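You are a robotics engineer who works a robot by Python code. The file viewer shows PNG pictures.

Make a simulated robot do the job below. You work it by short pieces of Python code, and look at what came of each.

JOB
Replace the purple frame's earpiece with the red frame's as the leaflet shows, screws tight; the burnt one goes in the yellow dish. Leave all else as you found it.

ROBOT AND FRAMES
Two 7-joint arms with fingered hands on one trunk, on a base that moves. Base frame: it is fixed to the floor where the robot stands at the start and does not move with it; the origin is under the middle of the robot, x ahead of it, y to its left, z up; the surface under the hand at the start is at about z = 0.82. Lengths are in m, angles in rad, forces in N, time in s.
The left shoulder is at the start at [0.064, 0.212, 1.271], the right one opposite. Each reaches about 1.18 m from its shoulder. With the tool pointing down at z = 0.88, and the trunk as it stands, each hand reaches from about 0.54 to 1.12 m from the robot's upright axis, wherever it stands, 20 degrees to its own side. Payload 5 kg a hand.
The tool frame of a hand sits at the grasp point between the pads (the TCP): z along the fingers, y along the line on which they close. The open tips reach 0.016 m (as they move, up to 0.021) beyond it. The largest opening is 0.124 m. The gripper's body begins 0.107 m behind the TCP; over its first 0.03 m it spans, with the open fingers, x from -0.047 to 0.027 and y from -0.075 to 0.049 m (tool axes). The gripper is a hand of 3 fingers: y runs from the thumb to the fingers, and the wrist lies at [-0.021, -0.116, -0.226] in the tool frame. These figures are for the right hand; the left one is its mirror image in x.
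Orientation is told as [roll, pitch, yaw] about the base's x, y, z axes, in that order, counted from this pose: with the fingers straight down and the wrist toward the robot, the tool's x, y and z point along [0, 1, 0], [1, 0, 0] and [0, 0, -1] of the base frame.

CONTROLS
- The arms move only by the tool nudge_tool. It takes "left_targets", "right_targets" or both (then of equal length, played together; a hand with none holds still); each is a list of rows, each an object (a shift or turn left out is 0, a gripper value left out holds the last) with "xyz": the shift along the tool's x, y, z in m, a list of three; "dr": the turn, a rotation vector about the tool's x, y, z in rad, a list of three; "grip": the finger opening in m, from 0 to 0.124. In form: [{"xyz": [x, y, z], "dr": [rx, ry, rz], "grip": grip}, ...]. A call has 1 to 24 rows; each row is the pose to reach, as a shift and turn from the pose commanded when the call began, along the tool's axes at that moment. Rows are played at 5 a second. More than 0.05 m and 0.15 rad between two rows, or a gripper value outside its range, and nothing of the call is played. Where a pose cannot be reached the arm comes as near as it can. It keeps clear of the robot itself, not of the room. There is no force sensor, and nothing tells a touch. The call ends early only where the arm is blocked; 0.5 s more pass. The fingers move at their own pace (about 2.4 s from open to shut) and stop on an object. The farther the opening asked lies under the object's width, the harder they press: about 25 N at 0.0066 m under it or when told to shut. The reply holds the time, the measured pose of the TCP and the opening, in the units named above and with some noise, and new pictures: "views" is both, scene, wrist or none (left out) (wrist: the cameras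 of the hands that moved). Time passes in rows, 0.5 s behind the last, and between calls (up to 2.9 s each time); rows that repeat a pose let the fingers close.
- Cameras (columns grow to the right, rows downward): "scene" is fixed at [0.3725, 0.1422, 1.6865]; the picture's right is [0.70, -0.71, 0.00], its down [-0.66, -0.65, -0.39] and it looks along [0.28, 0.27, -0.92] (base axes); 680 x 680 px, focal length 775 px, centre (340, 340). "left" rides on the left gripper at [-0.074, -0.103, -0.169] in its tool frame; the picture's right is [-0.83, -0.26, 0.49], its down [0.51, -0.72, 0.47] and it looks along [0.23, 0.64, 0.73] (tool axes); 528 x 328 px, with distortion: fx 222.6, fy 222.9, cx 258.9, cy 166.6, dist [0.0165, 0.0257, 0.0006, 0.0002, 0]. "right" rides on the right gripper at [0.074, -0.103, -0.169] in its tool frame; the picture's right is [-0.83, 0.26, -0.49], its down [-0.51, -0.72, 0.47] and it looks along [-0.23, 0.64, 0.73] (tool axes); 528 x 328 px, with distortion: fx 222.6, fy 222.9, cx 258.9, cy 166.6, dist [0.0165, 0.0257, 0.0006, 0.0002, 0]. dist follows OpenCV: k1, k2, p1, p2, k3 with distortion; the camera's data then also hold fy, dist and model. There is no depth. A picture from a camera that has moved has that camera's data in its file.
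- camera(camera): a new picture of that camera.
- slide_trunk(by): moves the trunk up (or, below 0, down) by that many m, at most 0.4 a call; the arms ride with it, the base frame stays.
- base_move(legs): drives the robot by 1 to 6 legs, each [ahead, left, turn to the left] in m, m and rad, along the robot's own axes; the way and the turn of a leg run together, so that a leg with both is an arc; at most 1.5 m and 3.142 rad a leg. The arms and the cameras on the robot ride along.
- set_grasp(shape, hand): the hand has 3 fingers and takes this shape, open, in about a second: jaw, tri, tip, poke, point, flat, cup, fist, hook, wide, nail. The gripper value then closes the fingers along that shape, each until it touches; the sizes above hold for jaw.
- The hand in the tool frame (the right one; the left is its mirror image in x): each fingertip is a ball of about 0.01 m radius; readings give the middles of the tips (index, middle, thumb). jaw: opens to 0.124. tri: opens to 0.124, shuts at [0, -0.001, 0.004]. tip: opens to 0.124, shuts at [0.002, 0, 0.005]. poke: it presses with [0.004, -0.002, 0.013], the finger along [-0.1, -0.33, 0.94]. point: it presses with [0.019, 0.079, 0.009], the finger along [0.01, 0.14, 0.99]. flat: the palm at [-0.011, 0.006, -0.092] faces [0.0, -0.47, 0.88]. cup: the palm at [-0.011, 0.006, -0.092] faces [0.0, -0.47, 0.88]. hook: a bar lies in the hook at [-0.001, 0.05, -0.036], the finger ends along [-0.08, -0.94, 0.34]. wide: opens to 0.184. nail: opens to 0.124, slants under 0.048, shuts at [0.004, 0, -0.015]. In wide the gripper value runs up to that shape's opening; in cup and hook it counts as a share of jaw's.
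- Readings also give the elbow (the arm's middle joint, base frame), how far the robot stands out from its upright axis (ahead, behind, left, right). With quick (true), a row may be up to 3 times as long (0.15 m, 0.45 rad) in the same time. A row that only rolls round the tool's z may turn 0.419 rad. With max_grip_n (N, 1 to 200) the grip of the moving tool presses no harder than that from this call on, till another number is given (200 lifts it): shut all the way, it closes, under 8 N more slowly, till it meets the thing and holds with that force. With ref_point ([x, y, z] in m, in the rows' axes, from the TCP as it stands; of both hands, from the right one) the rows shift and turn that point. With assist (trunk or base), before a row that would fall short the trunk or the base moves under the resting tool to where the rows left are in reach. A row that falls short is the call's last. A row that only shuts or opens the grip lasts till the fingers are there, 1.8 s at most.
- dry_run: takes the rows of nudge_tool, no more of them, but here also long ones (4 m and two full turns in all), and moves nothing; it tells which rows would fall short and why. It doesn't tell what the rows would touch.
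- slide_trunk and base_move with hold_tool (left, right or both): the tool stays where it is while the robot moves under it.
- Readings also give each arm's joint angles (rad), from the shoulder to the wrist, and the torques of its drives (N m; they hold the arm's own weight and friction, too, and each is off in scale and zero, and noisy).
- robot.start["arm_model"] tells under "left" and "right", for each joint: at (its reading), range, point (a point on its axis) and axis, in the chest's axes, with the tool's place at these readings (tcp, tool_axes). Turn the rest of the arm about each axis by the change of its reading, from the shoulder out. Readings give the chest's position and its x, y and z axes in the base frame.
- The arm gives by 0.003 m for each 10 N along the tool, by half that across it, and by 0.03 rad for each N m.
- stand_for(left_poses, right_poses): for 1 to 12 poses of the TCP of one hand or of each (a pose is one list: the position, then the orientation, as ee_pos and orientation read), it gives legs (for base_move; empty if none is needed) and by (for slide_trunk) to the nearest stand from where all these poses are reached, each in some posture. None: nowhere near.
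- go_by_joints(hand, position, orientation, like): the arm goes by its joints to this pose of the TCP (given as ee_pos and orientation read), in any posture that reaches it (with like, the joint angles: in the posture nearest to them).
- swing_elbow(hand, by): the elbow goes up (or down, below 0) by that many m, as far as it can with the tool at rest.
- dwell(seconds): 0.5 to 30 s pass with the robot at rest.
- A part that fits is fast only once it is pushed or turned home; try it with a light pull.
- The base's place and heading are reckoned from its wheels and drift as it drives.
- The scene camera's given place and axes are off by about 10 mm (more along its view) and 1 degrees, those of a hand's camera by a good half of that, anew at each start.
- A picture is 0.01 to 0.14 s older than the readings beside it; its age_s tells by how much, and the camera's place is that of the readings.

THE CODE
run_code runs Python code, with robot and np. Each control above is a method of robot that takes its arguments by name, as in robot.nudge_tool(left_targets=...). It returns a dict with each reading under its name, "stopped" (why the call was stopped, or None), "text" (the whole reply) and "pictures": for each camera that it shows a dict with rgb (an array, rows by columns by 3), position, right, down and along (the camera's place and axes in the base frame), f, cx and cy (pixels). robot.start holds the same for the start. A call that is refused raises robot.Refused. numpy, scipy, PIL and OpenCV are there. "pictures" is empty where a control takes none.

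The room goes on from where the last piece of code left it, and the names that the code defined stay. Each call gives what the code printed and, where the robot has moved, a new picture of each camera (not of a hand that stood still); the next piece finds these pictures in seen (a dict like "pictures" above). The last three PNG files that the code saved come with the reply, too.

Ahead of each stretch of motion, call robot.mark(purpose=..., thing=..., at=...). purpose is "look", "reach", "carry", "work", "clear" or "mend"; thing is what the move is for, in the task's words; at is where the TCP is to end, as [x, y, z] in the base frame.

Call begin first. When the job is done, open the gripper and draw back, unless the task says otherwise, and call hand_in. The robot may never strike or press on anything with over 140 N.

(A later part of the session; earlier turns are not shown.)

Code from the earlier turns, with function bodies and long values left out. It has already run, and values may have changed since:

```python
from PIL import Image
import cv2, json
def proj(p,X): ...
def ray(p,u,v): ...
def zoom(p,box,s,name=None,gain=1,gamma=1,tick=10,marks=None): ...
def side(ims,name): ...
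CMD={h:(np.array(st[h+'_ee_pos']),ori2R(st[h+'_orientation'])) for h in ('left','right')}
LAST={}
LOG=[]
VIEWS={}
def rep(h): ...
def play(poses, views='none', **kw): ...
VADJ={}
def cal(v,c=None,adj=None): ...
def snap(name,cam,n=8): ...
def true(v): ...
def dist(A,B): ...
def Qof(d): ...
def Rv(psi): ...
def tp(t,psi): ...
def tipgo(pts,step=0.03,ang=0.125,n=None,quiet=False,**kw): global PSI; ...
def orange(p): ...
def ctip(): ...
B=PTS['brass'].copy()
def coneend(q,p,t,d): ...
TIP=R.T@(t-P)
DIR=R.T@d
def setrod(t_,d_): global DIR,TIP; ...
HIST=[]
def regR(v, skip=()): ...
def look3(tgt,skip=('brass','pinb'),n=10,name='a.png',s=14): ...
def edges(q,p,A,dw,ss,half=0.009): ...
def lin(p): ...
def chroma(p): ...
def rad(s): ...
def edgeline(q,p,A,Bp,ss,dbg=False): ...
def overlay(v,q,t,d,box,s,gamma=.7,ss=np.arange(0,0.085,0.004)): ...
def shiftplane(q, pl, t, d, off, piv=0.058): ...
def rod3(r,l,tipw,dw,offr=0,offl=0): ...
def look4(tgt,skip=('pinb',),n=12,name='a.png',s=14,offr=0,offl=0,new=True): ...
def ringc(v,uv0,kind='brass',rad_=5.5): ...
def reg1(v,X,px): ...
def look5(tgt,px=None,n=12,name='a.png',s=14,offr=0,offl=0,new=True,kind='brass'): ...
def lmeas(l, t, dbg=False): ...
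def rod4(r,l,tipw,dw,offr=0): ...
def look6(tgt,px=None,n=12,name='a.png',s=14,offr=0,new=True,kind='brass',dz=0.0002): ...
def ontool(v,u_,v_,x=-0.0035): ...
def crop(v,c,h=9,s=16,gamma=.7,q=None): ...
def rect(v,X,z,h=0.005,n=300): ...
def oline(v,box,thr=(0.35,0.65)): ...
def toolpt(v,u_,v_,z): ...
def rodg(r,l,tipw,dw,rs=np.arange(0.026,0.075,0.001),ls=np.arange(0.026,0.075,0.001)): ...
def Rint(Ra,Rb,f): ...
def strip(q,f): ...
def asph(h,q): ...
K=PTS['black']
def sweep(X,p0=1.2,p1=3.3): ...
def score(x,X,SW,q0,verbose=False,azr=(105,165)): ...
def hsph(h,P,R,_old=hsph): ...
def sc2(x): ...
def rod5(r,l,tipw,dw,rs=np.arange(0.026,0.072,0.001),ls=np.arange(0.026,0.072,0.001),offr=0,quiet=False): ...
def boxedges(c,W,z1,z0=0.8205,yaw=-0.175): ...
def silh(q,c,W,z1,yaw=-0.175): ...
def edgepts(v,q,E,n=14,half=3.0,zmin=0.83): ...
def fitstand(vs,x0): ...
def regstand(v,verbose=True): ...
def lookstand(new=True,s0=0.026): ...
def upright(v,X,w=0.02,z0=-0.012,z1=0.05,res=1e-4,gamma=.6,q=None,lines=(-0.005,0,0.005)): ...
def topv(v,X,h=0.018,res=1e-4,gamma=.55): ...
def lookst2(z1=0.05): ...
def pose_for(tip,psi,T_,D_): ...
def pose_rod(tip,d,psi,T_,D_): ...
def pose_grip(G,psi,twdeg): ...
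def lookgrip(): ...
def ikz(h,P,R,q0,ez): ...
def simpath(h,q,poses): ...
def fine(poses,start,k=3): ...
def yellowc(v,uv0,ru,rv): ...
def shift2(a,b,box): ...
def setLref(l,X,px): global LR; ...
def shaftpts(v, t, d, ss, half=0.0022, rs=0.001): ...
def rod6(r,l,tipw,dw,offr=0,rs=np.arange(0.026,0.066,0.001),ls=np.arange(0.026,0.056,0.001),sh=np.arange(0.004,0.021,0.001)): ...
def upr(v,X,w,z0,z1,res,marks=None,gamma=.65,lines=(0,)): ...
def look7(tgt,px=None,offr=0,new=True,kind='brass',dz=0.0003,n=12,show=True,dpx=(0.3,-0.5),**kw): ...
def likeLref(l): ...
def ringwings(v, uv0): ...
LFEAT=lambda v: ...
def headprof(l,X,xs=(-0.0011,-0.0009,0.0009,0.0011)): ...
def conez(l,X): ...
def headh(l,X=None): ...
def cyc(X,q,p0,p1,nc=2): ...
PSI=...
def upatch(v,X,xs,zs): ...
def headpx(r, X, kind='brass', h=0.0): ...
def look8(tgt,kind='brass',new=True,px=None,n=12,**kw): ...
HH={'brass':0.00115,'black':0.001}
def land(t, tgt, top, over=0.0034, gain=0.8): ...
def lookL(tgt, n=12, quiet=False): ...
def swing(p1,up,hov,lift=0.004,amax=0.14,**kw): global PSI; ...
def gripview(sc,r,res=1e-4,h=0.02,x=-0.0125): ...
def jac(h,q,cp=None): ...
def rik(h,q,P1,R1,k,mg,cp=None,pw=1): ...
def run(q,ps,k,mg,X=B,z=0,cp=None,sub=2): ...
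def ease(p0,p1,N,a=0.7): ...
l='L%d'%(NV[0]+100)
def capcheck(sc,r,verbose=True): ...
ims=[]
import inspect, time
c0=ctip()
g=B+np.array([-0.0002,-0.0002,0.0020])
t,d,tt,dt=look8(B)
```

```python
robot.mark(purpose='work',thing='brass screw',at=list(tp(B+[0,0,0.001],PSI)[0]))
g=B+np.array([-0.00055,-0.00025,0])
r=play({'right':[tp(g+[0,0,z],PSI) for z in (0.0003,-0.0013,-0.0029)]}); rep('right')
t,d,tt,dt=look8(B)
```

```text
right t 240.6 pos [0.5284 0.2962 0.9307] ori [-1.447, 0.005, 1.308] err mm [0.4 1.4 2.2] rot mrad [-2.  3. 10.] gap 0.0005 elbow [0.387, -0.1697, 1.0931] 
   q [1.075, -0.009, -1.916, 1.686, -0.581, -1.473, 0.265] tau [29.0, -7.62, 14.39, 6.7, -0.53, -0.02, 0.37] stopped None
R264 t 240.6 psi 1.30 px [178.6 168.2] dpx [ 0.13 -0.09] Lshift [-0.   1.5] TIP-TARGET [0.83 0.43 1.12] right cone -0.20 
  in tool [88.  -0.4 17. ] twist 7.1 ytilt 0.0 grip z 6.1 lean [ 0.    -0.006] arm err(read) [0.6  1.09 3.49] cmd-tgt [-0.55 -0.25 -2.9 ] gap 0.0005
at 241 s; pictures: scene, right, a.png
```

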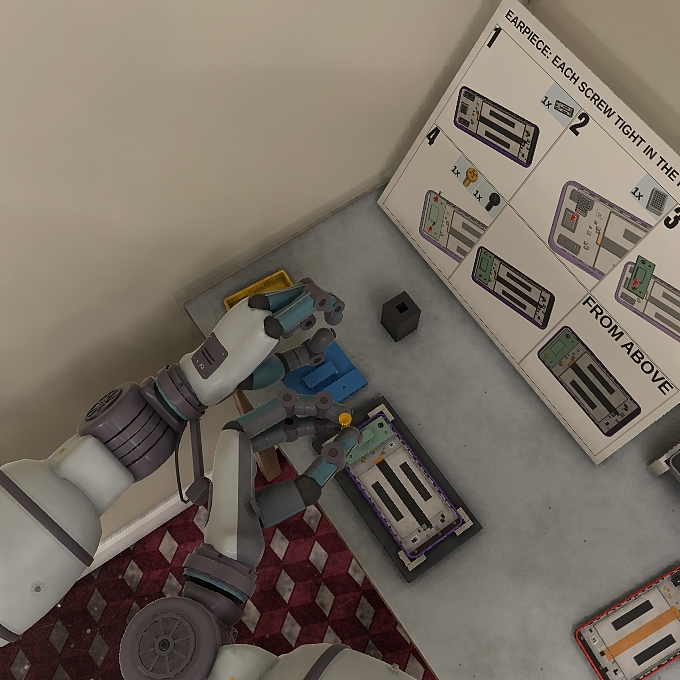

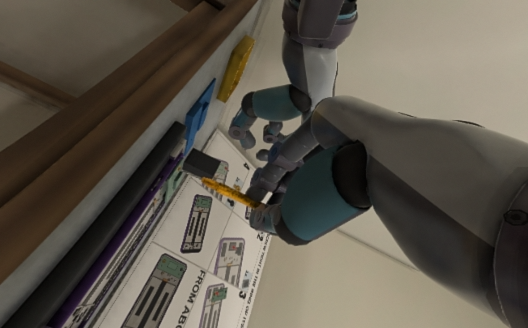

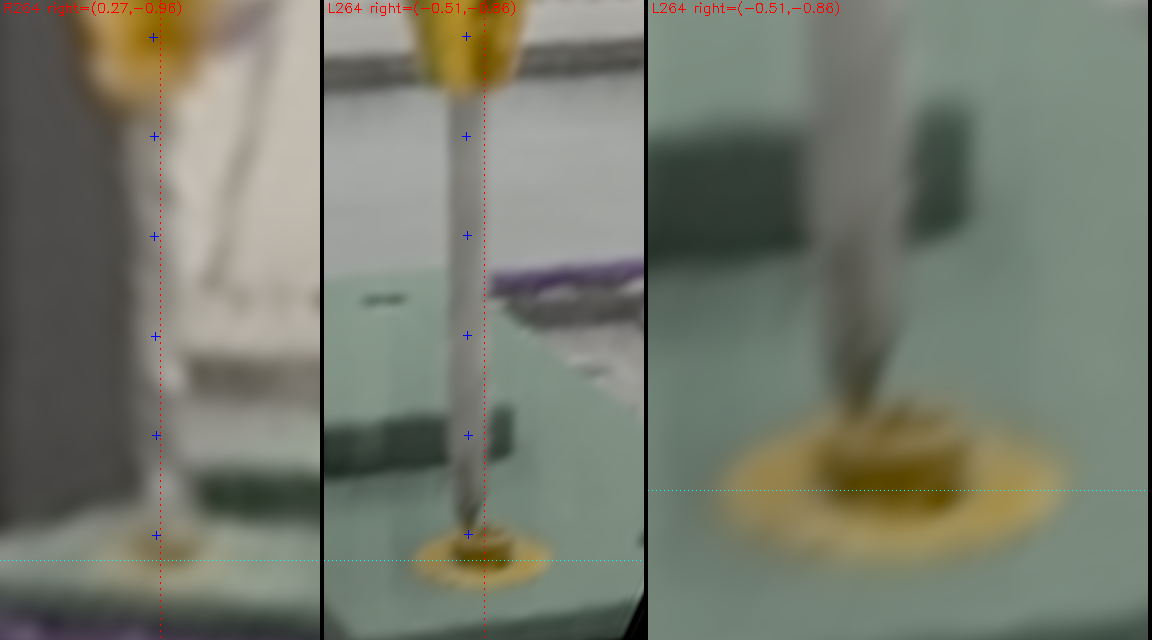

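```python
robot.mark(purpose='work',thing='brass screw',at=list(tp(B+[0,0,0.001],PSI)[0]))
c0=ctip(); e=np.array([-0.0007,-0.0005,0])
r=play({'right':[tp(x,PSI) for x in (c0+[0,0,0.0035],c0+e+[0,0,0.0047],c0+e+[0,0,0.0026],c0+e)]}); rep('right')
t,d,tt,dt=look8(B)
```

```text
right t 241.7 pos [0.5292 0.2938 0.93  ] ori [-1.45, 0.007, 1.306] err mm [ 1.9 -0.5  1.5] rot mrad [-5.  0.  8.] gap 0.0008 elbow [0.3895, -0.1749, 1.0913] 
   q [1.075, -0.005, -1.916, 1.689, -0.583, -1.473, 0.264] tau [31.22, -10.37, 14.9, 9.15, -1.9, -0.3, 0.25] stopped None
R265 t 241.7 psi 1.30 px [180.3 166.5] dpx [-0.86 -0.68] Lshift [1.7 2.2] TIP-TARGET [ 0.52 -1.55  0.83] right cone -0.20 
  in tool [87.7 -0.8 15.9] twist 6.5 ytilt -0.2 grip z 5.9 lean [-0.01  -0.009] arm err(read) [ 1.95 -0.29  1.79] cmd-tgt [-1.25 -0.75 -2.9 ] gap 0.0008
at 242 s; pictures: scene, a.png
```

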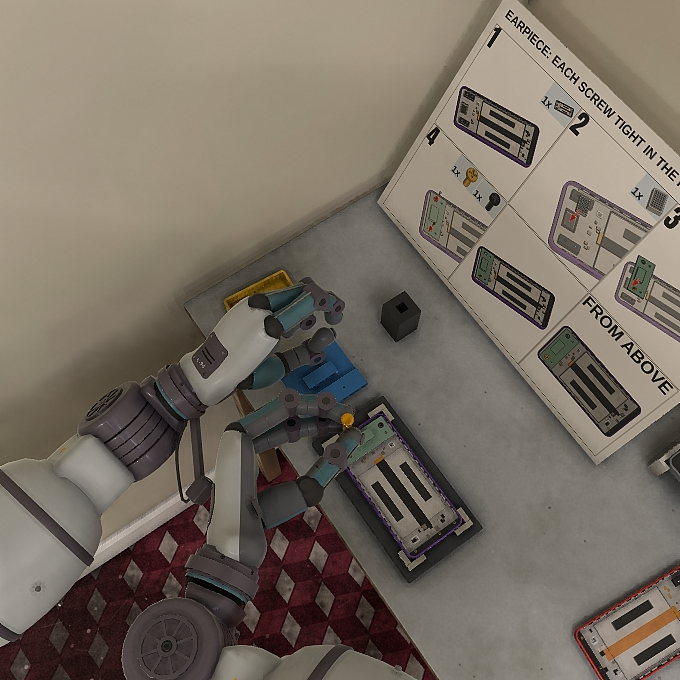

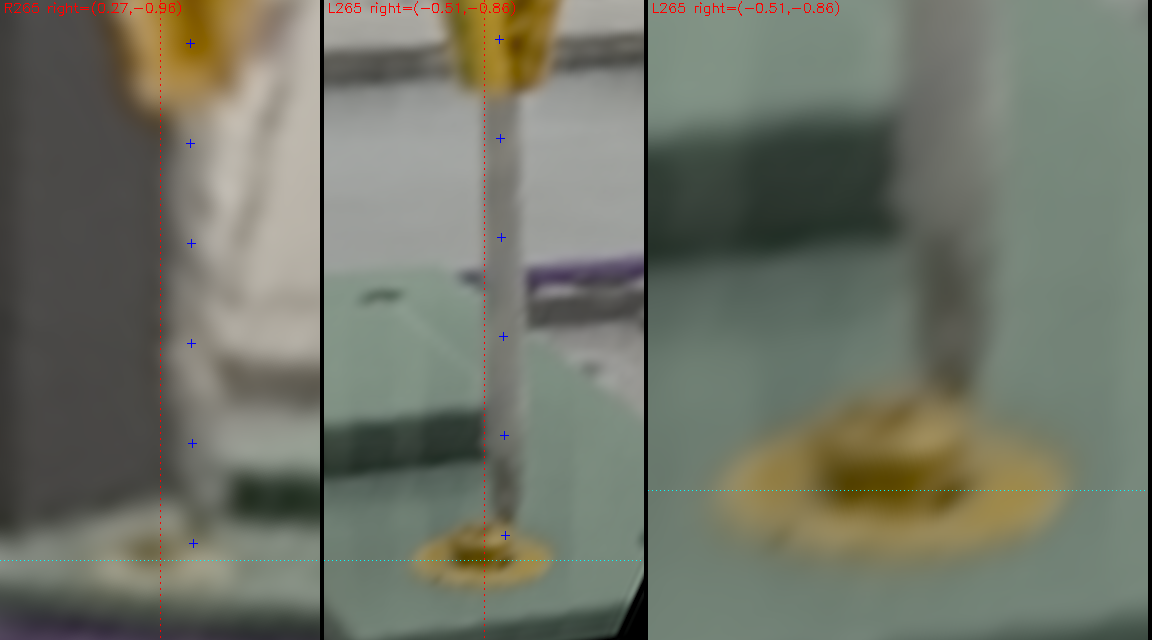

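```python
SL_=hsph('left',*CMD['left'])
for p_ in (1.1,1.15,1.2,1.25,1.3):
    P_,R_,_=tp(B+[0,0,0.002],p_); print(p_,round(dist(hsph('right',P_,R_),asph('left',np.array(LAST['left_joint angles']))),4))
robot.mark(purpose='mend',thing='brass screw',at=list(tp(B+[0,0,0.002],1.29)[0]))
c0=ctip(); g=B+np.array([-0.0005,0,0])
rows=[(c0+[0,0,0.004],1.3),(g+[0,0,0.003],1.23),(g+[0,0,0.003],1.225),(g+[0,0,0.0022],1.26),(g+[0,0,0.0015],1.29)]
r=play({'right':[tp(*x) for x in rows]}); PSI=1.29; rep('right')
t,d,tt,dt=look8(B)
```

```text
1.1 0.0134
1.15 0.0159
1.2 0.0188
1.25 0.0207
1.3 0.0219
right t 243.1 pos [0.5286 0.2945 0.9347] ori [-1.447, 0.001, 1.29] err mm [ 0.5 -0.6  1.8] rot mrad [2. 2. 2.] gap 0.0008 elbow [0.3748, -0.1783, 1.0793] 
   q [1.031, 0.003, -1.864, 1.689, -0.62, -1.464, 0.218] tau [30.32, -11.75, 15.44, 9.25, -1.78, -0.01, 0.31] stopped None
R266 t 243.1 psi 1.29 px [176.8 165.6] dpx [ 0.3  -0.19] Lshift [2.  3.3] TIP-TARGET [-0.05 -2.16  4.84] right cone -0.60 
  in tool [86.9 -1.6 16.6] twist 6.4 ytilt -1.3 grip z 6.9 lean [-0.017 -0.019] arm err(read) [ 0.26 -0.55  1.8 ] cmd-tgt [-0.5  0.   1.5] gap 0.0008
at 243 s; pictures: scene, right, a.png
```

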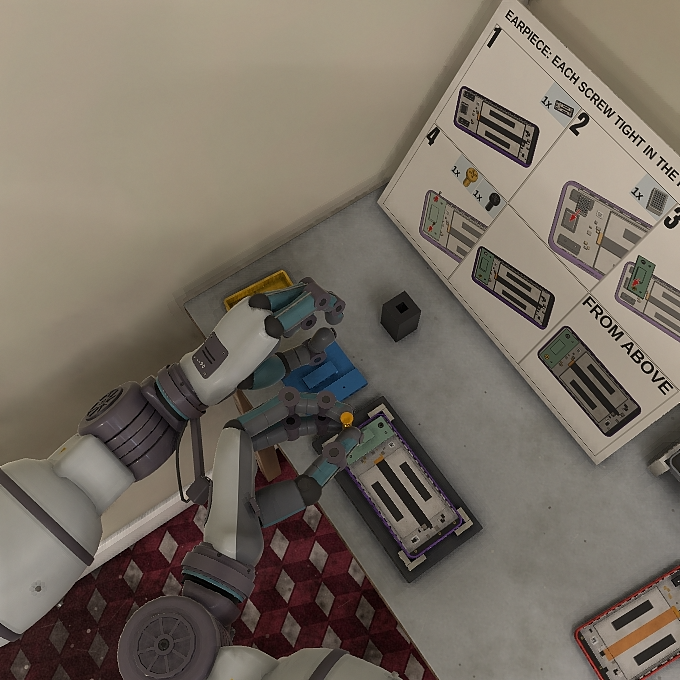

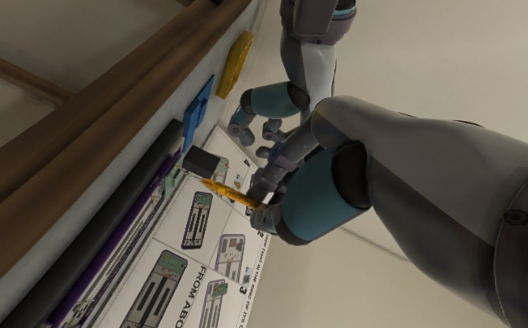

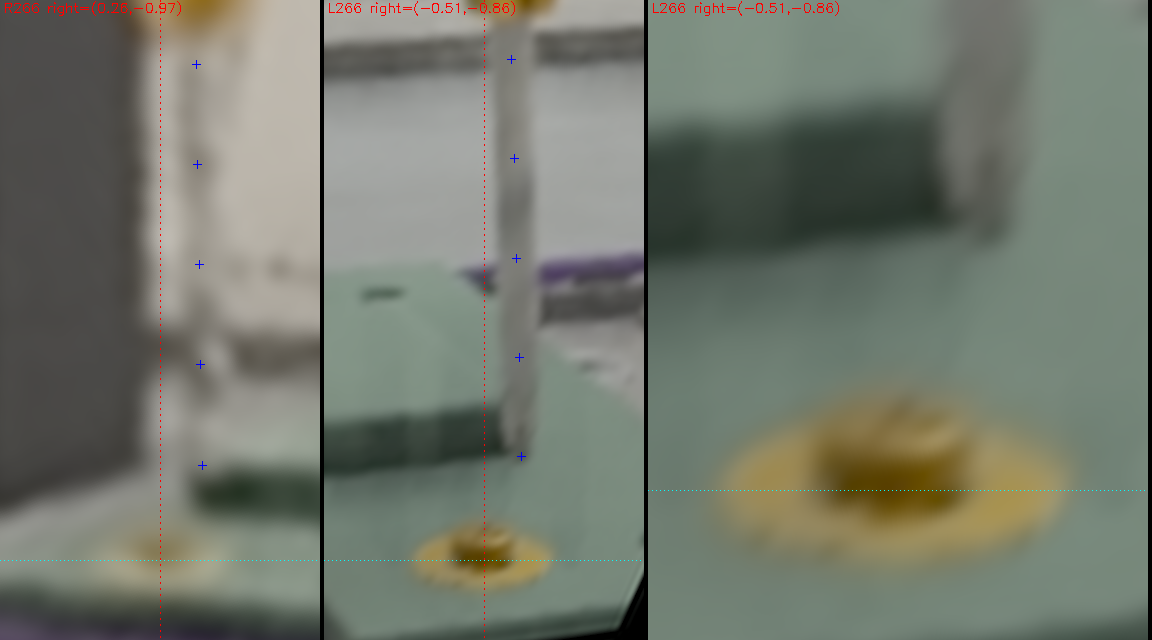

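```python
ims=[zoom(VIEWS[v],(165,155,295,235),8,gamma=.7) for v in ('R263','R264','R265','R266')]
Image.fromarray(np.vstack([np.hstack(ims[:2]),np.hstack(ims[2:])])).resize((1560,960)).save('a.png')
for v in ('R262','R263','R264','R265','R266'):
    print(v,np.round(np.array(VIEWS[v]['tips'])*1e3,1).tolist(),np.round(VADJ[v]*1e3,1))
for v in ('R263','R264','R265','R266'):
    print(v,np.round(shift2('R263',v,(200,172,248,210)),2),np.round(shift2('R263',v,(300,110,420,220)),2))
```

```text
R262 [[12.9, 7.3, 4.8], [-12.2, 8.4, 3.5], [0.7, -13.8, 3.4]] [ 0.2 -0.2  0.9 -0.1 -0.1 -0. ]
R263 [[12.9, 7.3, 4.8], [-12.2, 8.4, 3.5], [0.7, -13.8, 3.4]] [ 0.1 -0.   0.6 -0.  -0.1  0. ]
R264 [[12.9, 7.3, 4.8], [-12.2, 8.4, 3.5], [0.7, -13.8, 3.4]] [ 0.1 -0.1  0.2 -0.  -0.  -0. ]
R265 [[11.6, 7.9, 4.7], [-13.3, 9.2, 5.3], [0.1, -12.4, 2.7]] [ 0.2 -0.1  1.2 -0.1 -0.1 -0. ]
R266 [[11.6, 7.9, 4.7], [-13.3, 9.2, 5.3], [0.1, -12.4, 2.7]] [ 0.1 -0.3  0.1 -0.1 -0.  -0. ]
R263 [-0. -0.] [0. 0.]
R264 [1.   0.84] [0.12 0.01]
R265 [1.89 0.46] [0.3 0.1]
R266 [ 1.02 -0.25] [0.23 0.14]
at 243 s; pictures: a.png
```

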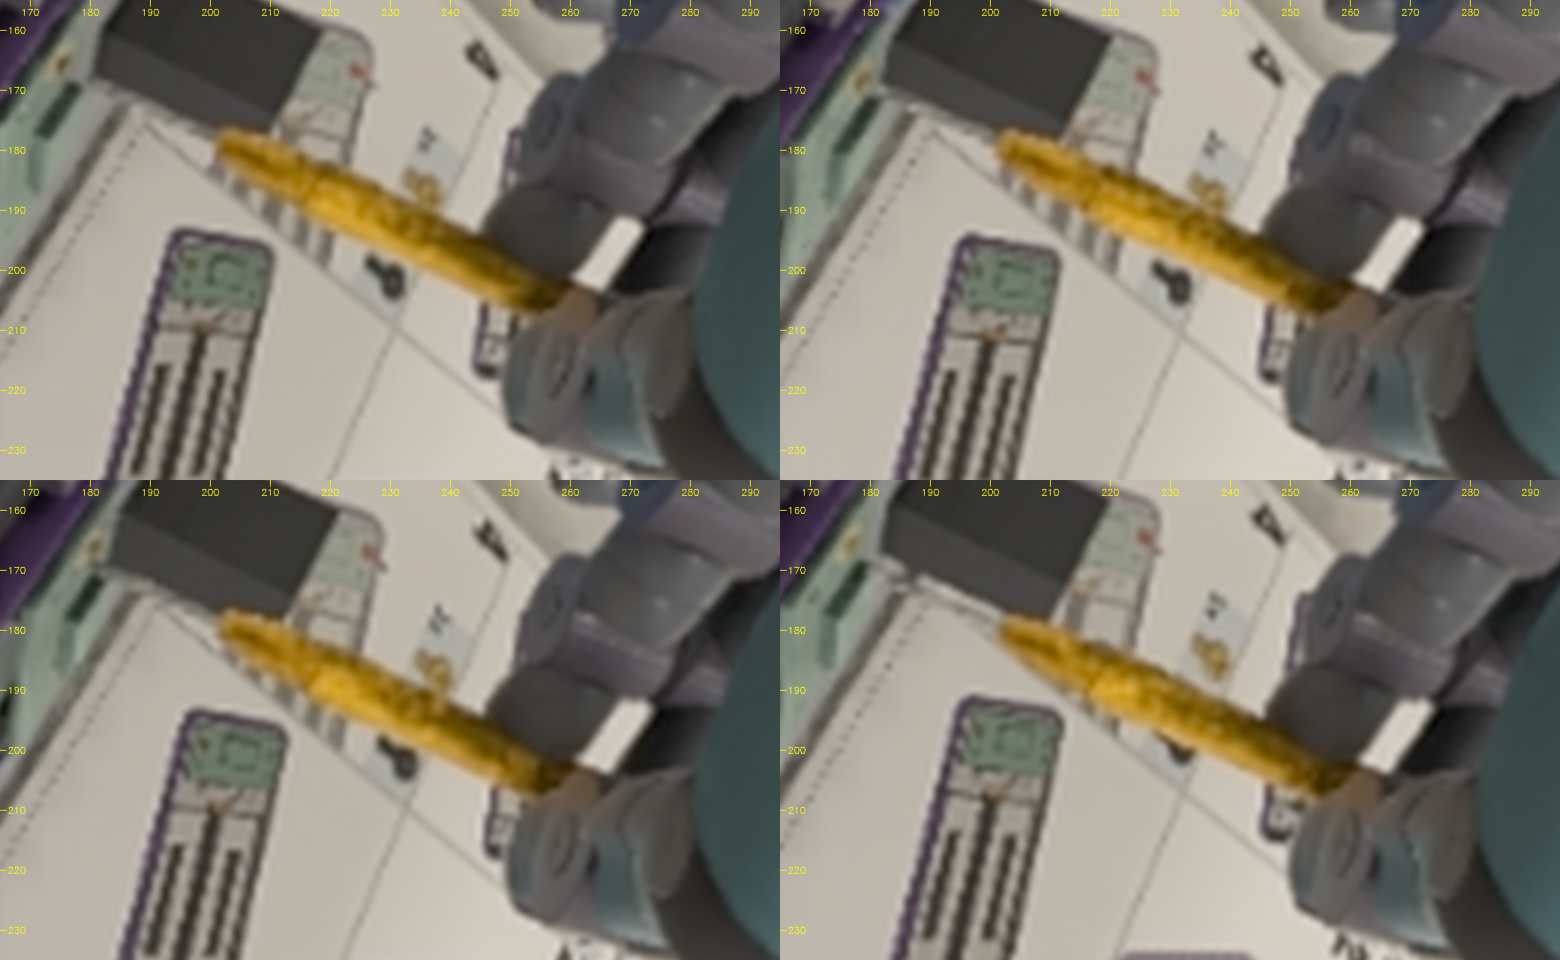

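```python
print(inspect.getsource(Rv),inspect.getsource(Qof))
setrod(tt,DIR*0.3+dt*0.7); b=t-ctip(); print('bias',np.round(b*1e3,2))
robot.mark(purpose='work',thing='brass screw',at=list(tp(B+[0,0,0.001],1.36)[0]))
g=B+[0,0,HH['brass']]-b
rows=[(g+[0,0,0.0018],1.315),(g+[0,0,0.0003],1.335),(g+[0,0,-0.0013],1.36)]
r=play({'right':[tp(*x) for x in rows]}); PSI=1.36; rep('right')
t,d,tt,dt=look8(B)
```

```text
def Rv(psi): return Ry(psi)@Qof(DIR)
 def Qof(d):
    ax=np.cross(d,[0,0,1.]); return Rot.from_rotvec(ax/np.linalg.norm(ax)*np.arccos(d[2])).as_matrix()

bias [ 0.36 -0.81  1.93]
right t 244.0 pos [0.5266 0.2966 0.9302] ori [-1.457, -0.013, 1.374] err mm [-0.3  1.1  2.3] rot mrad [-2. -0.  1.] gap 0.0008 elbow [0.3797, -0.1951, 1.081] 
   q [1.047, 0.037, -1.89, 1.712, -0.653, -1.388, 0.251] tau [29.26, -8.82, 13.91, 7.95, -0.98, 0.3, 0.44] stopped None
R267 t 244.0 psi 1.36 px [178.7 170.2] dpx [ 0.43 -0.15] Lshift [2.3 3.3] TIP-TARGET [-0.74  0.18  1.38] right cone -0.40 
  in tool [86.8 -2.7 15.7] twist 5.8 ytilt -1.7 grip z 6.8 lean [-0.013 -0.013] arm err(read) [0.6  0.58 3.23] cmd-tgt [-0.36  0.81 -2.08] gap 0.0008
at 244 s; pictures: scene, right, a.png
```

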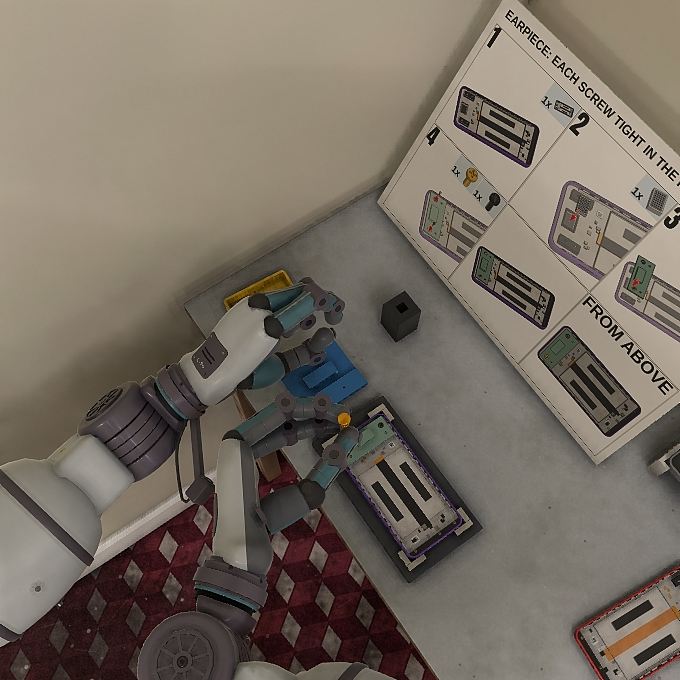

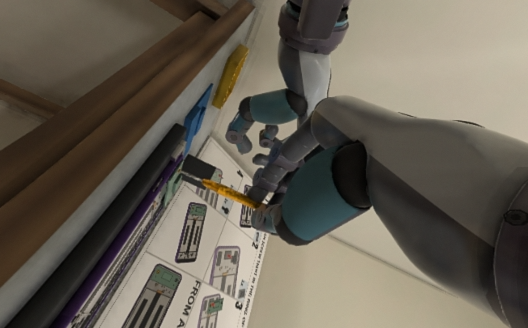

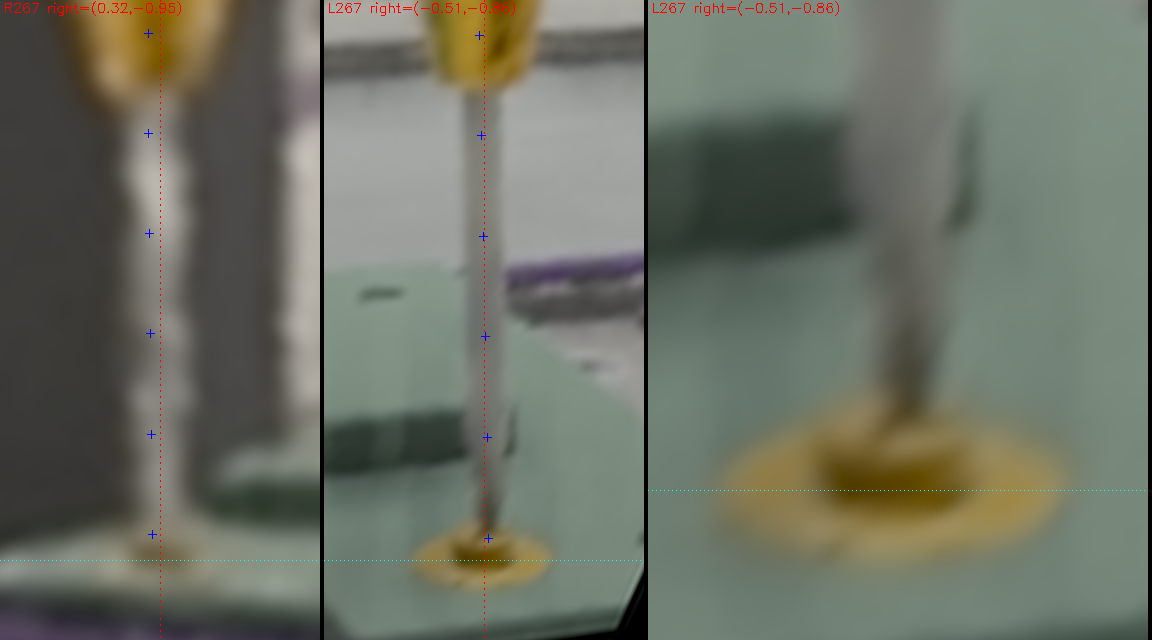

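```python
robot.mark(purpose='work',thing='brass screw',at=list(tp(ctip(),2.0)[0]))
r=tipgo([(ctip(),2.0)],ang=0.11)
t,d,tt,dt=look8(B)
```

```text
right t 245.9 pos [0.5277 0.2915 0.931 ] ori [-1.452, -0.015, 2.019] err mm [0.4 0.1 3.1] rot mrad [-2.  4.  6.] gap 0.0009 elbow [0.4257, -0.3088, 1.1649] 
   q [1.26, 0.269, -2.021, 1.808, -0.939, -0.71, 0.604] tau [33.32, -1.9, 15.29, 5.54, -0.12, -0.29, 0.44] stopped None
R268 t 245.9 psi 2.00 px [178.1 170.9] dpx [-0.08  1.1 ] Lshift [0.6 3.2] TIP-TARGET [ 1.55 -0.01  1.27] right cone +0.20 
  in tool [86.8 -3.7 19. ] twist 8.1 ytilt -2.7 grip z 6.7 lean [ 0.033 -0.018] arm err(read) [-0.4  -0.46  3.67] cmd-tgt [-0.36  0.81 -2.08] gap 0.0009
at 246 s; pictures: scene, right, a.png
```

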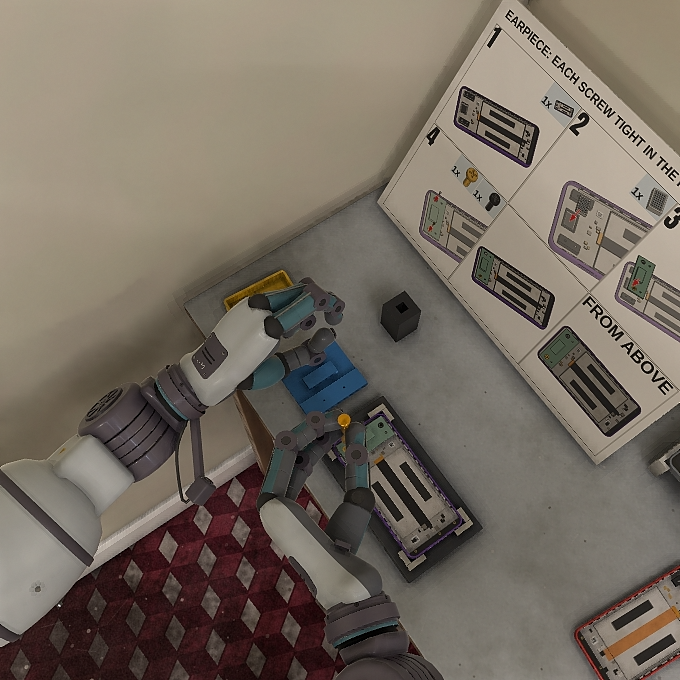

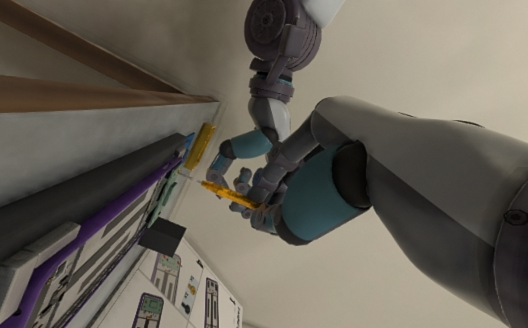

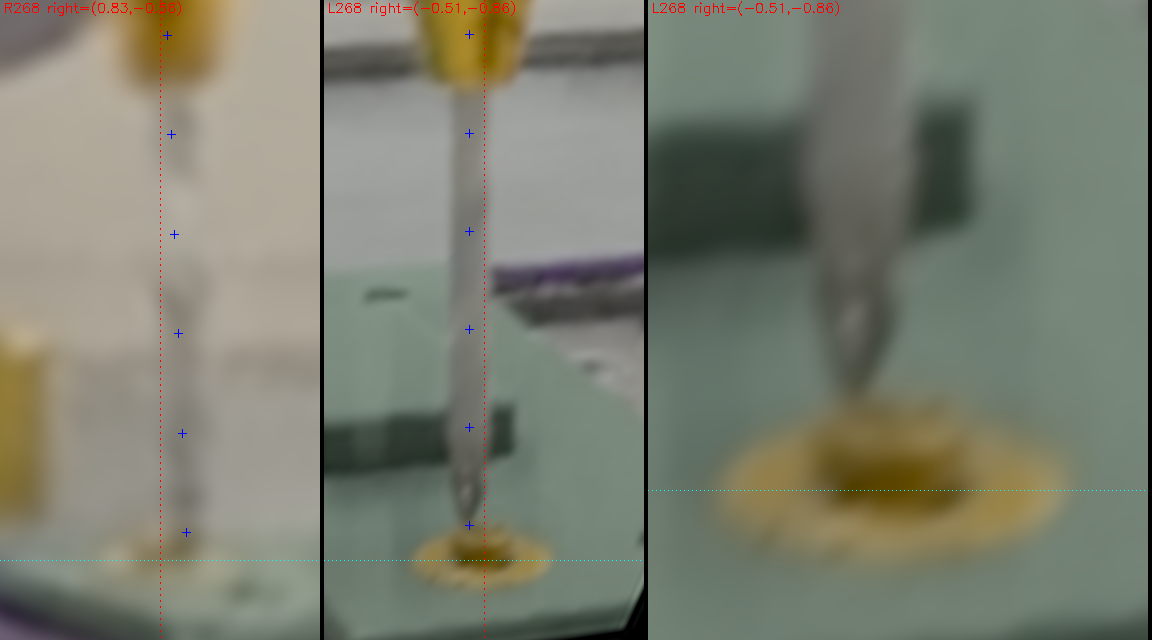

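```python
ims=[zoom(VIEWS[v],(170,160,270,220),8,gamma=.7) for v in ('R263','R266','R267','R268')]
Image.fromarray(np.vstack([np.hstack(ims[:2]),np.hstack(ims[2:])])).save('a.png')
side([upr(v,B,0.003,-0.001,0.004,2e-5,None,gamma=0.8,lines=()) for v in ('L263','L264','L266','L267','L268')],'b.png')
for v in ('L263','L266','L267','L268'): headh(v)
for x in LOG[-8:]: print(x['t'],x['chest position'],x['left_ee_pos'],x['left_joint angles'])
```

```text
L263 dark band -0.42..0.74  yellow -1.46..1.84 cone [27.02 -0.34]
L266 dark band -0.42..0.78  yellow -1.52..1.88 cone [27.38  1.26]
L267 dark band -0.42..0.76  yellow -1.50..1.84 cone [23.77 -0.28]
L268 dark band -0.42..0.72  yellow -1.50..1.90 cone [23.83 -0.65]
236.6 [0.0465, 0.0006, 1.2784] [0.6202, 0.388, 0.9019] [0.03, 0.51, 0.227, 1.976, -0.152, 0.264, 0.965]
238.8 [-0.0164, -0.0007, 1.3808] [0.6192, 0.3891, 0.8998] [-0.096, 0.426, 0.124, 1.642, -0.192, 0.449, 0.892]
239.6 [-0.0164, -0.0005, 1.3808] [0.6194, 0.3876, 0.9017] [-0.096, 0.428, 0.124, 1.644, -0.192, 0.447, 0.892]
240.6 [-0.0162, -0.0008, 1.3813] [0.6191, 0.3874, 0.9021] [-0.096, 0.428, 0.124, 1.644, -0.192, 0.447, 0.892]
241.7 [-0.0158, 0.0008, 1.3795] [0.6196, 0.3891, 0.9011] [-0.094, 0.428, 0.124, 1.646, -0.192, 0.447, 0.892]
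243.1 [-0.0148, 0.0009, 1.38] [0.6197, 0.3889, 0.9012] [-0.093, 0.428, 0.126, 1.649, -0.192, 0.445, 0.892]
244.0 [-0.0152, 0.0008, 1.3801] [0.6194, 0.3889, 0.9013] [-0.093, 0.428, 0.126, 1.648, -0.192, 0.445, 0.892]
245.9 [-0.0157, -0.0007, 1.3808] [0.6191, 0.389, 0.9013] [-0.094, 0.428, 0.126, 1.649, -0.192, 0.445, 0.892]
at 246 s; pictures: a.png, b.png
```

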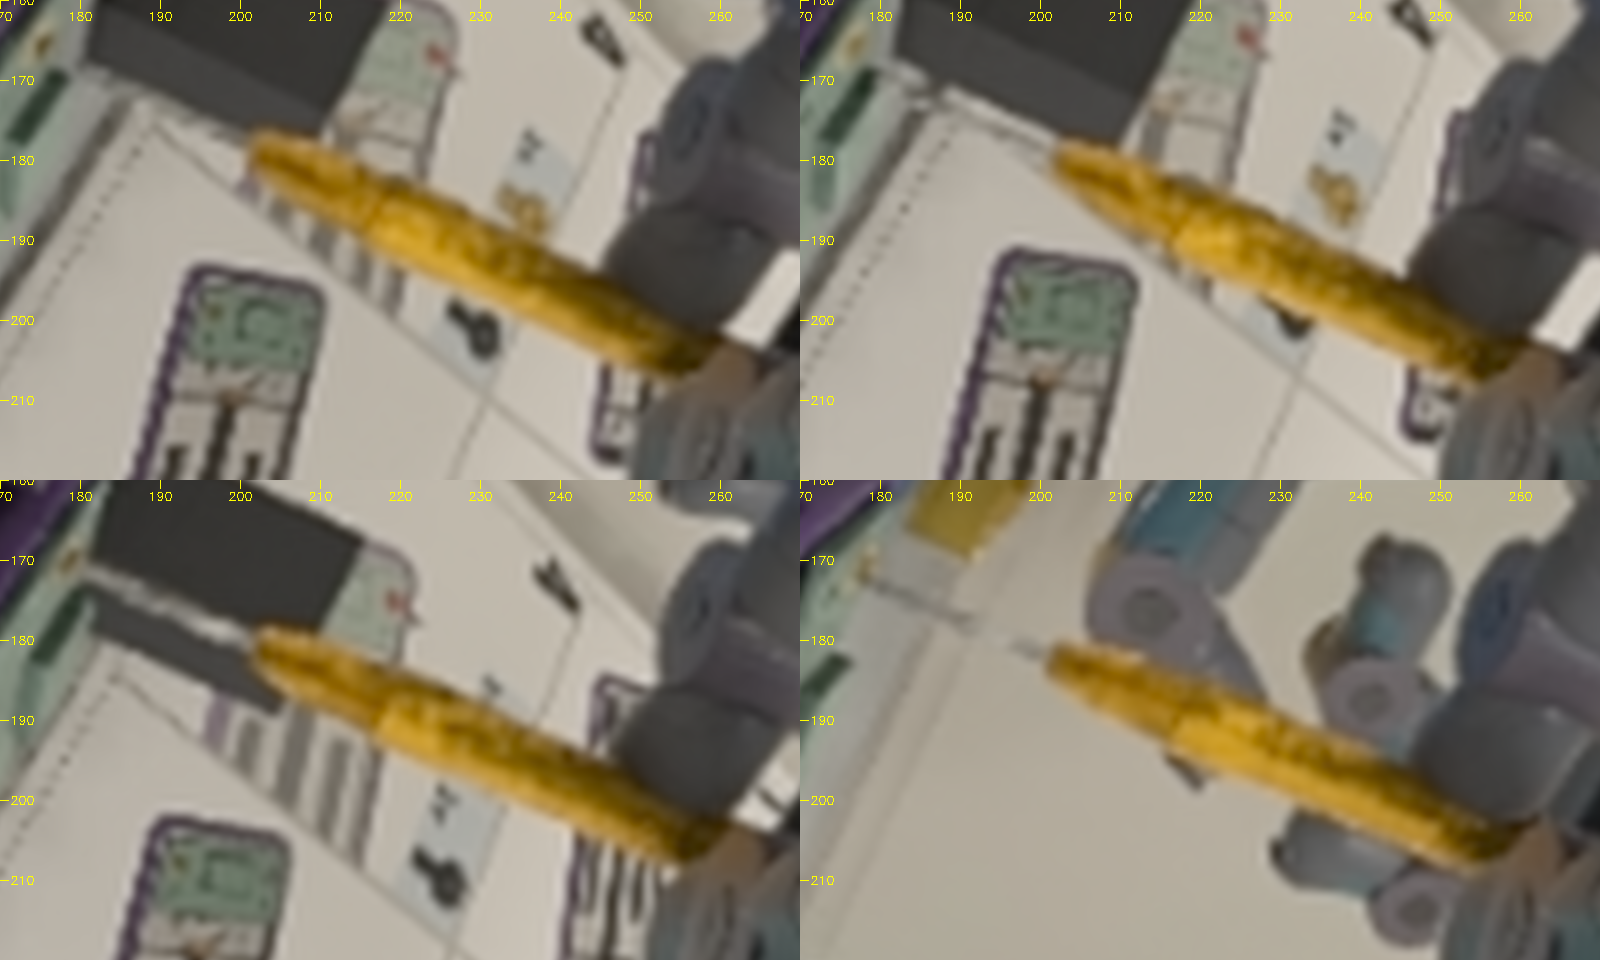

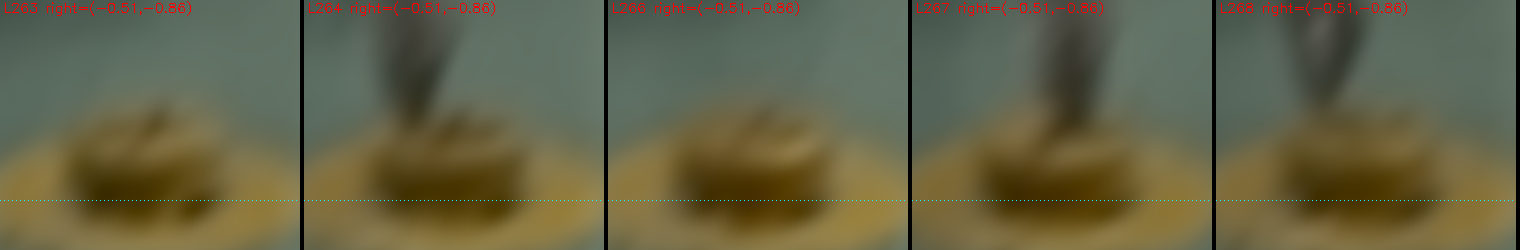

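```python
for h in HIST:
    try:
        T_,r_,l_,tt_,dt_,e_=h
        lg=VIEWS[r_]['log']; 
        print('%.1f'%T_,r_,'psi %.2f'%lg['right_orientation'][2],'tip-B',np.round(e_*1e3,1),'tool',np.round(tt_*1e3,1),'tw %.1f yt %.1f'%(np.degrees(np.arcsin(dt_[2])),np.degrees(np.arcsin(dt_[1]))),'gap',lg['right_finger_gap'],'tau',lg['right_joint torques'][4:])
    except Exception as e: print('x',len(h),h[0],e)
print([k for k in VIEWS if k[0]=='L'][-60:])
```

```text
135.7 R215 psi 1.33 tip-B [-4.1  0.8  4. ] tool [82.2 -5.5 23.1] tw 14.7 yt -2.5 gap 0.002 tau [-1.55, 0.38, 0.21]
135.7 R216 psi 1.33 tip-B [-3.3  0.3  3.8] tool [82.1 -5.7 24.1] tw 15.3 yt -2.9 gap 0.002 tau [-1.55, 0.38, 0.21]
136.4 R217 psi 1.34 tip-B [ 0.4 -2.   3. ] tool [82.2 -6.6 25.2] tw 16.4 yt -3.6 gap 0.0015 tau [-1.93, 0.42, 0.38]
136.9 R218 psi 1.34 tip-B [-3.6  1.2  1.9] tool [82.4 -7.9 23.3] tw 15.9 yt -4.1 gap 0.0015 tau [-1.83, 0.32, 0.21]
136.9 R218 psi 1.34 tip-B [-0.1 -0.3  2.4] tool [82.1 -6.3 26. ] tw 16.1 yt -3.9 gap 0.0015 tau [-1.83, 0.32, 0.21]
137.6 R219 psi 1.34 tip-B [-0.5  0.1  0.6] tool [81.2 -6.9 25.6] tw 16.4 yt -4.2 gap 0.0017 tau [-0.87, 0.39, 0.37]
140.3 R220 psi 2.30 tip-B [-0.1 -0.7  0.4] tool [81.4 -8.5 25.9] tw 16.4 yt -4.9 gap 0.0016 tau [0.18, 0.14, 0.47]
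143.0 R221 psi -3.03 tip-B [ 3.4 -2.  -1.5] tool [82.  -8.1 22.8] tw 13.2 yt -5.8 gap 0.0015 tau [0.93, 0.17, 0.5]
143.0 R221 psi -3.03 tip-B [ 2.4 -1.9  0.4] tool [82.  -8.1 23. ] tw 12.2 yt -6.4 gap 0.0015 tau [0.93, 0.17, 0.5]
143.0 R221 psi -3.03 tip-B [ 1.2 -0.1  0.8] tool [81.1 -7.1 24.9] tw 14.6 yt -5.3 gap 0.0015 tau [0.93, 0.17, 0.5]
166.9 R230 psi 1.30 tip-B [ 0.7 -2.4  4.2] tool [97.  -4.5  3.2] tw 7.0 yt -1.5 gap 0.0002 tau [-1.83, 0.27, 0.29]
167.7 R231 psi 1.32 tip-B [-0.6 -1.   1.9] tool [96.6 -5.3  2.5] tw 6.6 yt -1.8 gap 0.0002 tau [-1.76, 0.05, 0.35]
168.2 R232 psi 1.32 tip-B [-1.  -0.1  1.9] tool [96.4 -5.7  1.9] tw 6.4 yt -2.0 gap 0.0002 tau [-1.57, 0.18, 0.21]
169.3 R233 psi 1.32 tip-B [-0.3  0.6  0.8] tool [95.3 -5.7  2.7] tw 6.9 yt -2.0 gap 0.0002 tau [-0.86, 0.21, 0.47]
172.0 R234 psi 2.28 tip-B [ 2.3  2.3 -0.2] tool [91.7 -4.1  4.3] tw 7.1 yt -1.2 gap 0.0007 tau [-0.27, -0.63, 0.25]
175.5 R234 psi 2.28 tip-B [1.5 2.8 0. ] tool [93.8 -4.3  4.4] tw 7.2 yt -1.2 gap 0.0007 tau [-0.27, -0.63, 0.25]
208.9 R248 psi 1.30 tip-B [-1.7 -0.4 10.3] tool [91.2 -3.6 10.5] tw 4.1 yt -1.5 gap 0.0042 tau [-1.72, 0.27, 0.0]
209.7 R249 psi 1.32 tip-B [-0.2  0.   2.3] tool [91.1 -3.5 10.2] tw 3.7 yt -1.4 gap 0.0042 tau [-1.7, 0.43, 0.28]
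210.5 R250 psi 1.32 tip-B [ 0.8 -0.8  0.5] tool [90.4 -3.9 11.7] tw 4.8 yt -1.8 gap 0.0042 tau [-0.33, 0.23, 0.51]
211.3 R251 psi 1.32 tip-B [ 0.7 -0.8  0.5] tool [90.2 -4.5 12.7] tw 5.6 yt -2.1 gap 0.0041 tau [-0.64, 0.23, 0.37]
212.1 R252 psi 1.33 tip-B [-0.2  0.5  1.6] tool [90.8 -4.2 10.8] tw 4.5 yt -1.7 gap 0.0041 tau [-1.82, 0.36, 0.34]
213.0 R253 psi 1.33 tip-B [ 0.6 -0.3  0.6] tool [90.4 -4.4 11.2] tw 4.7 yt -1.9 gap 0.0033 tau [0.03, 0.29, 0.54]
215.2 R254 psi 2.12 tip-B [ 1.5 -0.8  0.7] tool [88.7 -5.  10.4] tw 4.7 yt -2.8 gap 0.003 tau [0.04, 0.17, 0.56]
217.0 R255 psi 2.51 tip-B [-0.6  1.9 -0.5] tool [90.2 -1.4 10.8] tw 3.8 yt -0.1 gap 0.0032 tau [0.69, -0.38, 0.33]
223.8 R256 psi 1.31 tip-B [3.3 1.6 4.8] tool [90.6 -2.1 12.5] tw 5.0 yt -0.3 gap 0.0029 tau [-1.51, -0.71, 0.27]
223.8 R256 psi 1.31 tip-B [3.3 1.6 4.7] tool [90.7 -2.1 12.5] tw 5.0 yt -0.3 gap 0.0029 tau [-1.51, -0.71, 0.27]
224.6 R257 psi 1.28 tip-B [-1.4 -0.5  3.3] tool [90.1 -2.6 12.5] tw 4.7 yt -0.9 gap 0.0031 tau [-1.69, -0.25, 0.52]
225.4 R258 psi 1.28 tip-B [-0.4 -0.9  0.5] tool [89.3 -2.9 13. ] tw 5.0 yt -1.3 gap 0.0031 tau [-0.32, 0.17, 0.52]
228.0 R259 psi 2.22 tip-B [ 4.1 -3.2 -0.1] tool [86.9 -4.1 12.4] tw 5.9 yt -2.2 gap 0.0031 tau [0.05, -0.03, 0.53]
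230.8 R260 psi -2.98 tip-B [-0.5  0.9  1.2] tool [87.  -1.3 14.4] tw 5.8 yt -0.3 gap 0.0022 tau [0.78, -0.47, 0.63]
235.8 R261 psi 1.27 tip-B [2.8 0.5 1.7] tool [89.  -0.9 15.2] tw 6.5 yt -0.2 gap 0.0005 tau [-1.8, 0.33, 0.3]
x 6 0 unsupported operand type(s) for *: 'NoneType' and 'float'
238.8 R262 psi 1.31 tip-B [1.5 0.7 8. ] tool [87.7  0.3 17.4] tw 7.5 yt 0.4 gap 0.0005 tau [-1.93, -0.18, 0.36]
239.6 R263 psi 1.30 tip-B [0.5 0.  4.5] tool [88.4 -0.1 16.7] tw 6.9 yt 0.2 gap 0.0005 tau [-1.87, -0.04, 0.38]
240.6 R264 psi 1.31 tip-B [0.8 0.4 1.1] tool [88.  -0.4 17. ] tw 7.1 yt 0.0 gap 0.0005 tau [-0.53, -0.02, 0.37]
241.7 R265 psi 1.31 tip-B [ 0.5 -1.5  0.8] tool [87.7 -0.8 15.9] tw 6.5 yt -0.2 gap 0.0008 tau [-1.9, -0.3, 0.25]
243.1 R266 psi 1.29 tip-B [-0.1 -2.2  4.8] tool [86.9 -1.6 16.6] tw 6.4 yt -1.3 gap 0.0008 tau [-1.78, -0.01, 0.31]
244.0 R267 psi 1.37 tip-B [-0.7  0.2  1.4] tool [86.8 -2.7 15.7] tw 5.8 yt -1.7 gap 0.0008 tau [-0.98, 0.3, 0.44]
245.9 R268 psi 2.02 tip-B [ 1.5 -0.   1.3] tool [86.8 -3.7 19. ] tw 8.1 yt -2.7 gap 0.0009 tau [-0.12, -0.29, 0.44]
['L112', 'L113', 'L114', 'L115', 'L116', 'L117', 'L118', 'L121', 'L123', 'L124', 'L215', 'L216', 'L217', 'L218', 'L219', 'L220', 'L221', 'L222', 'L226', 'L228', 'L229', 'L230', 'L231', 'L232', 'L233', 'L234', 'L235', 'L236', 'L237', 'L238', 'L239', 'L240', 'L241', 'L242', 'L243', 'L244', 'L245', 'L246', 'L247', 'L248', 'L249', 'L250', 'L251', 'L252', 'L253', 'L254', 'L255', 'L256', 'L257', 'L258', 'L259', 'L260', 'L261', 'L262', 'L263', 'L264', 'L265', 'L266', 'L267', 'L268']
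at 246 s; pictures: none, as the robot has not moved
```

```python
robot.mark(purpose='mend',thing='brass screw',at=list(tp(B+[0,0,0.002],2.04)[0]))
c0=ctip(); first=tp(c0+[0,0,0.003],PSI)
setrod(tt*0.8+TIP*0.2,DIR*0.25+dt*0.75); b=t-ctip(); print('bias',np.round(b*1e3,2))
g=B+[0,0,HH['brass']]-np.r_[b[:2],0.0019]
r=play({'right':[first,tp(g+[0,0,0.002],2.02),tp(g+[0,0,0.0012],2.04)]}); PSI=2.04; rep('right')
t,d,tt,dt=look8(B)
side([upr(v,B,0.003,-0.001,0.004,2e-5,None,gamma=0.8,lines=()) for v in ('L263','L266','L269')],'b.png'); headh('L269')
```

```text
bias [-0.57 -0.1   3.52]
right t 247.0 pos [0.5282 0.2901 0.9321] ori [-1.435, -0.036, 2.078] err mm [-0.2  0.3  1.4] rot mrad [-4. -0.  4.] gap 0.0009 elbow [0.4228, -0.3199, 1.1686] 
   q [1.264, 0.293, -2.005, 1.801, -1.012, -0.625, 0.688] tau [35.09, -1.3, 17.03, 7.02, -0.79, -0.73, 0.24] stopped None
R269 t 247.0 psi 2.04 px [181.8 168.9] dpx [ 5.17 -1.69] Lshift [-0.2  1.9] TIP-TARGET [4.98 0.7  0.52] right cone -1.60 
  in tool [85.1 -1.9 21. ] twist 9.7 ytilt -0.7 grip z 6.5 lean [0.019 0.037] arm err(read) [0.04 0.16 1.82] cmd-tgt [0.57 0.1  0.45] gap 0.0009
L269 dark band -0.42..0.90  yellow -1.50..1.86 cone [23.69 -1.7 ]
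at 247 s; pictures: scene, right, a.png, b.png
```

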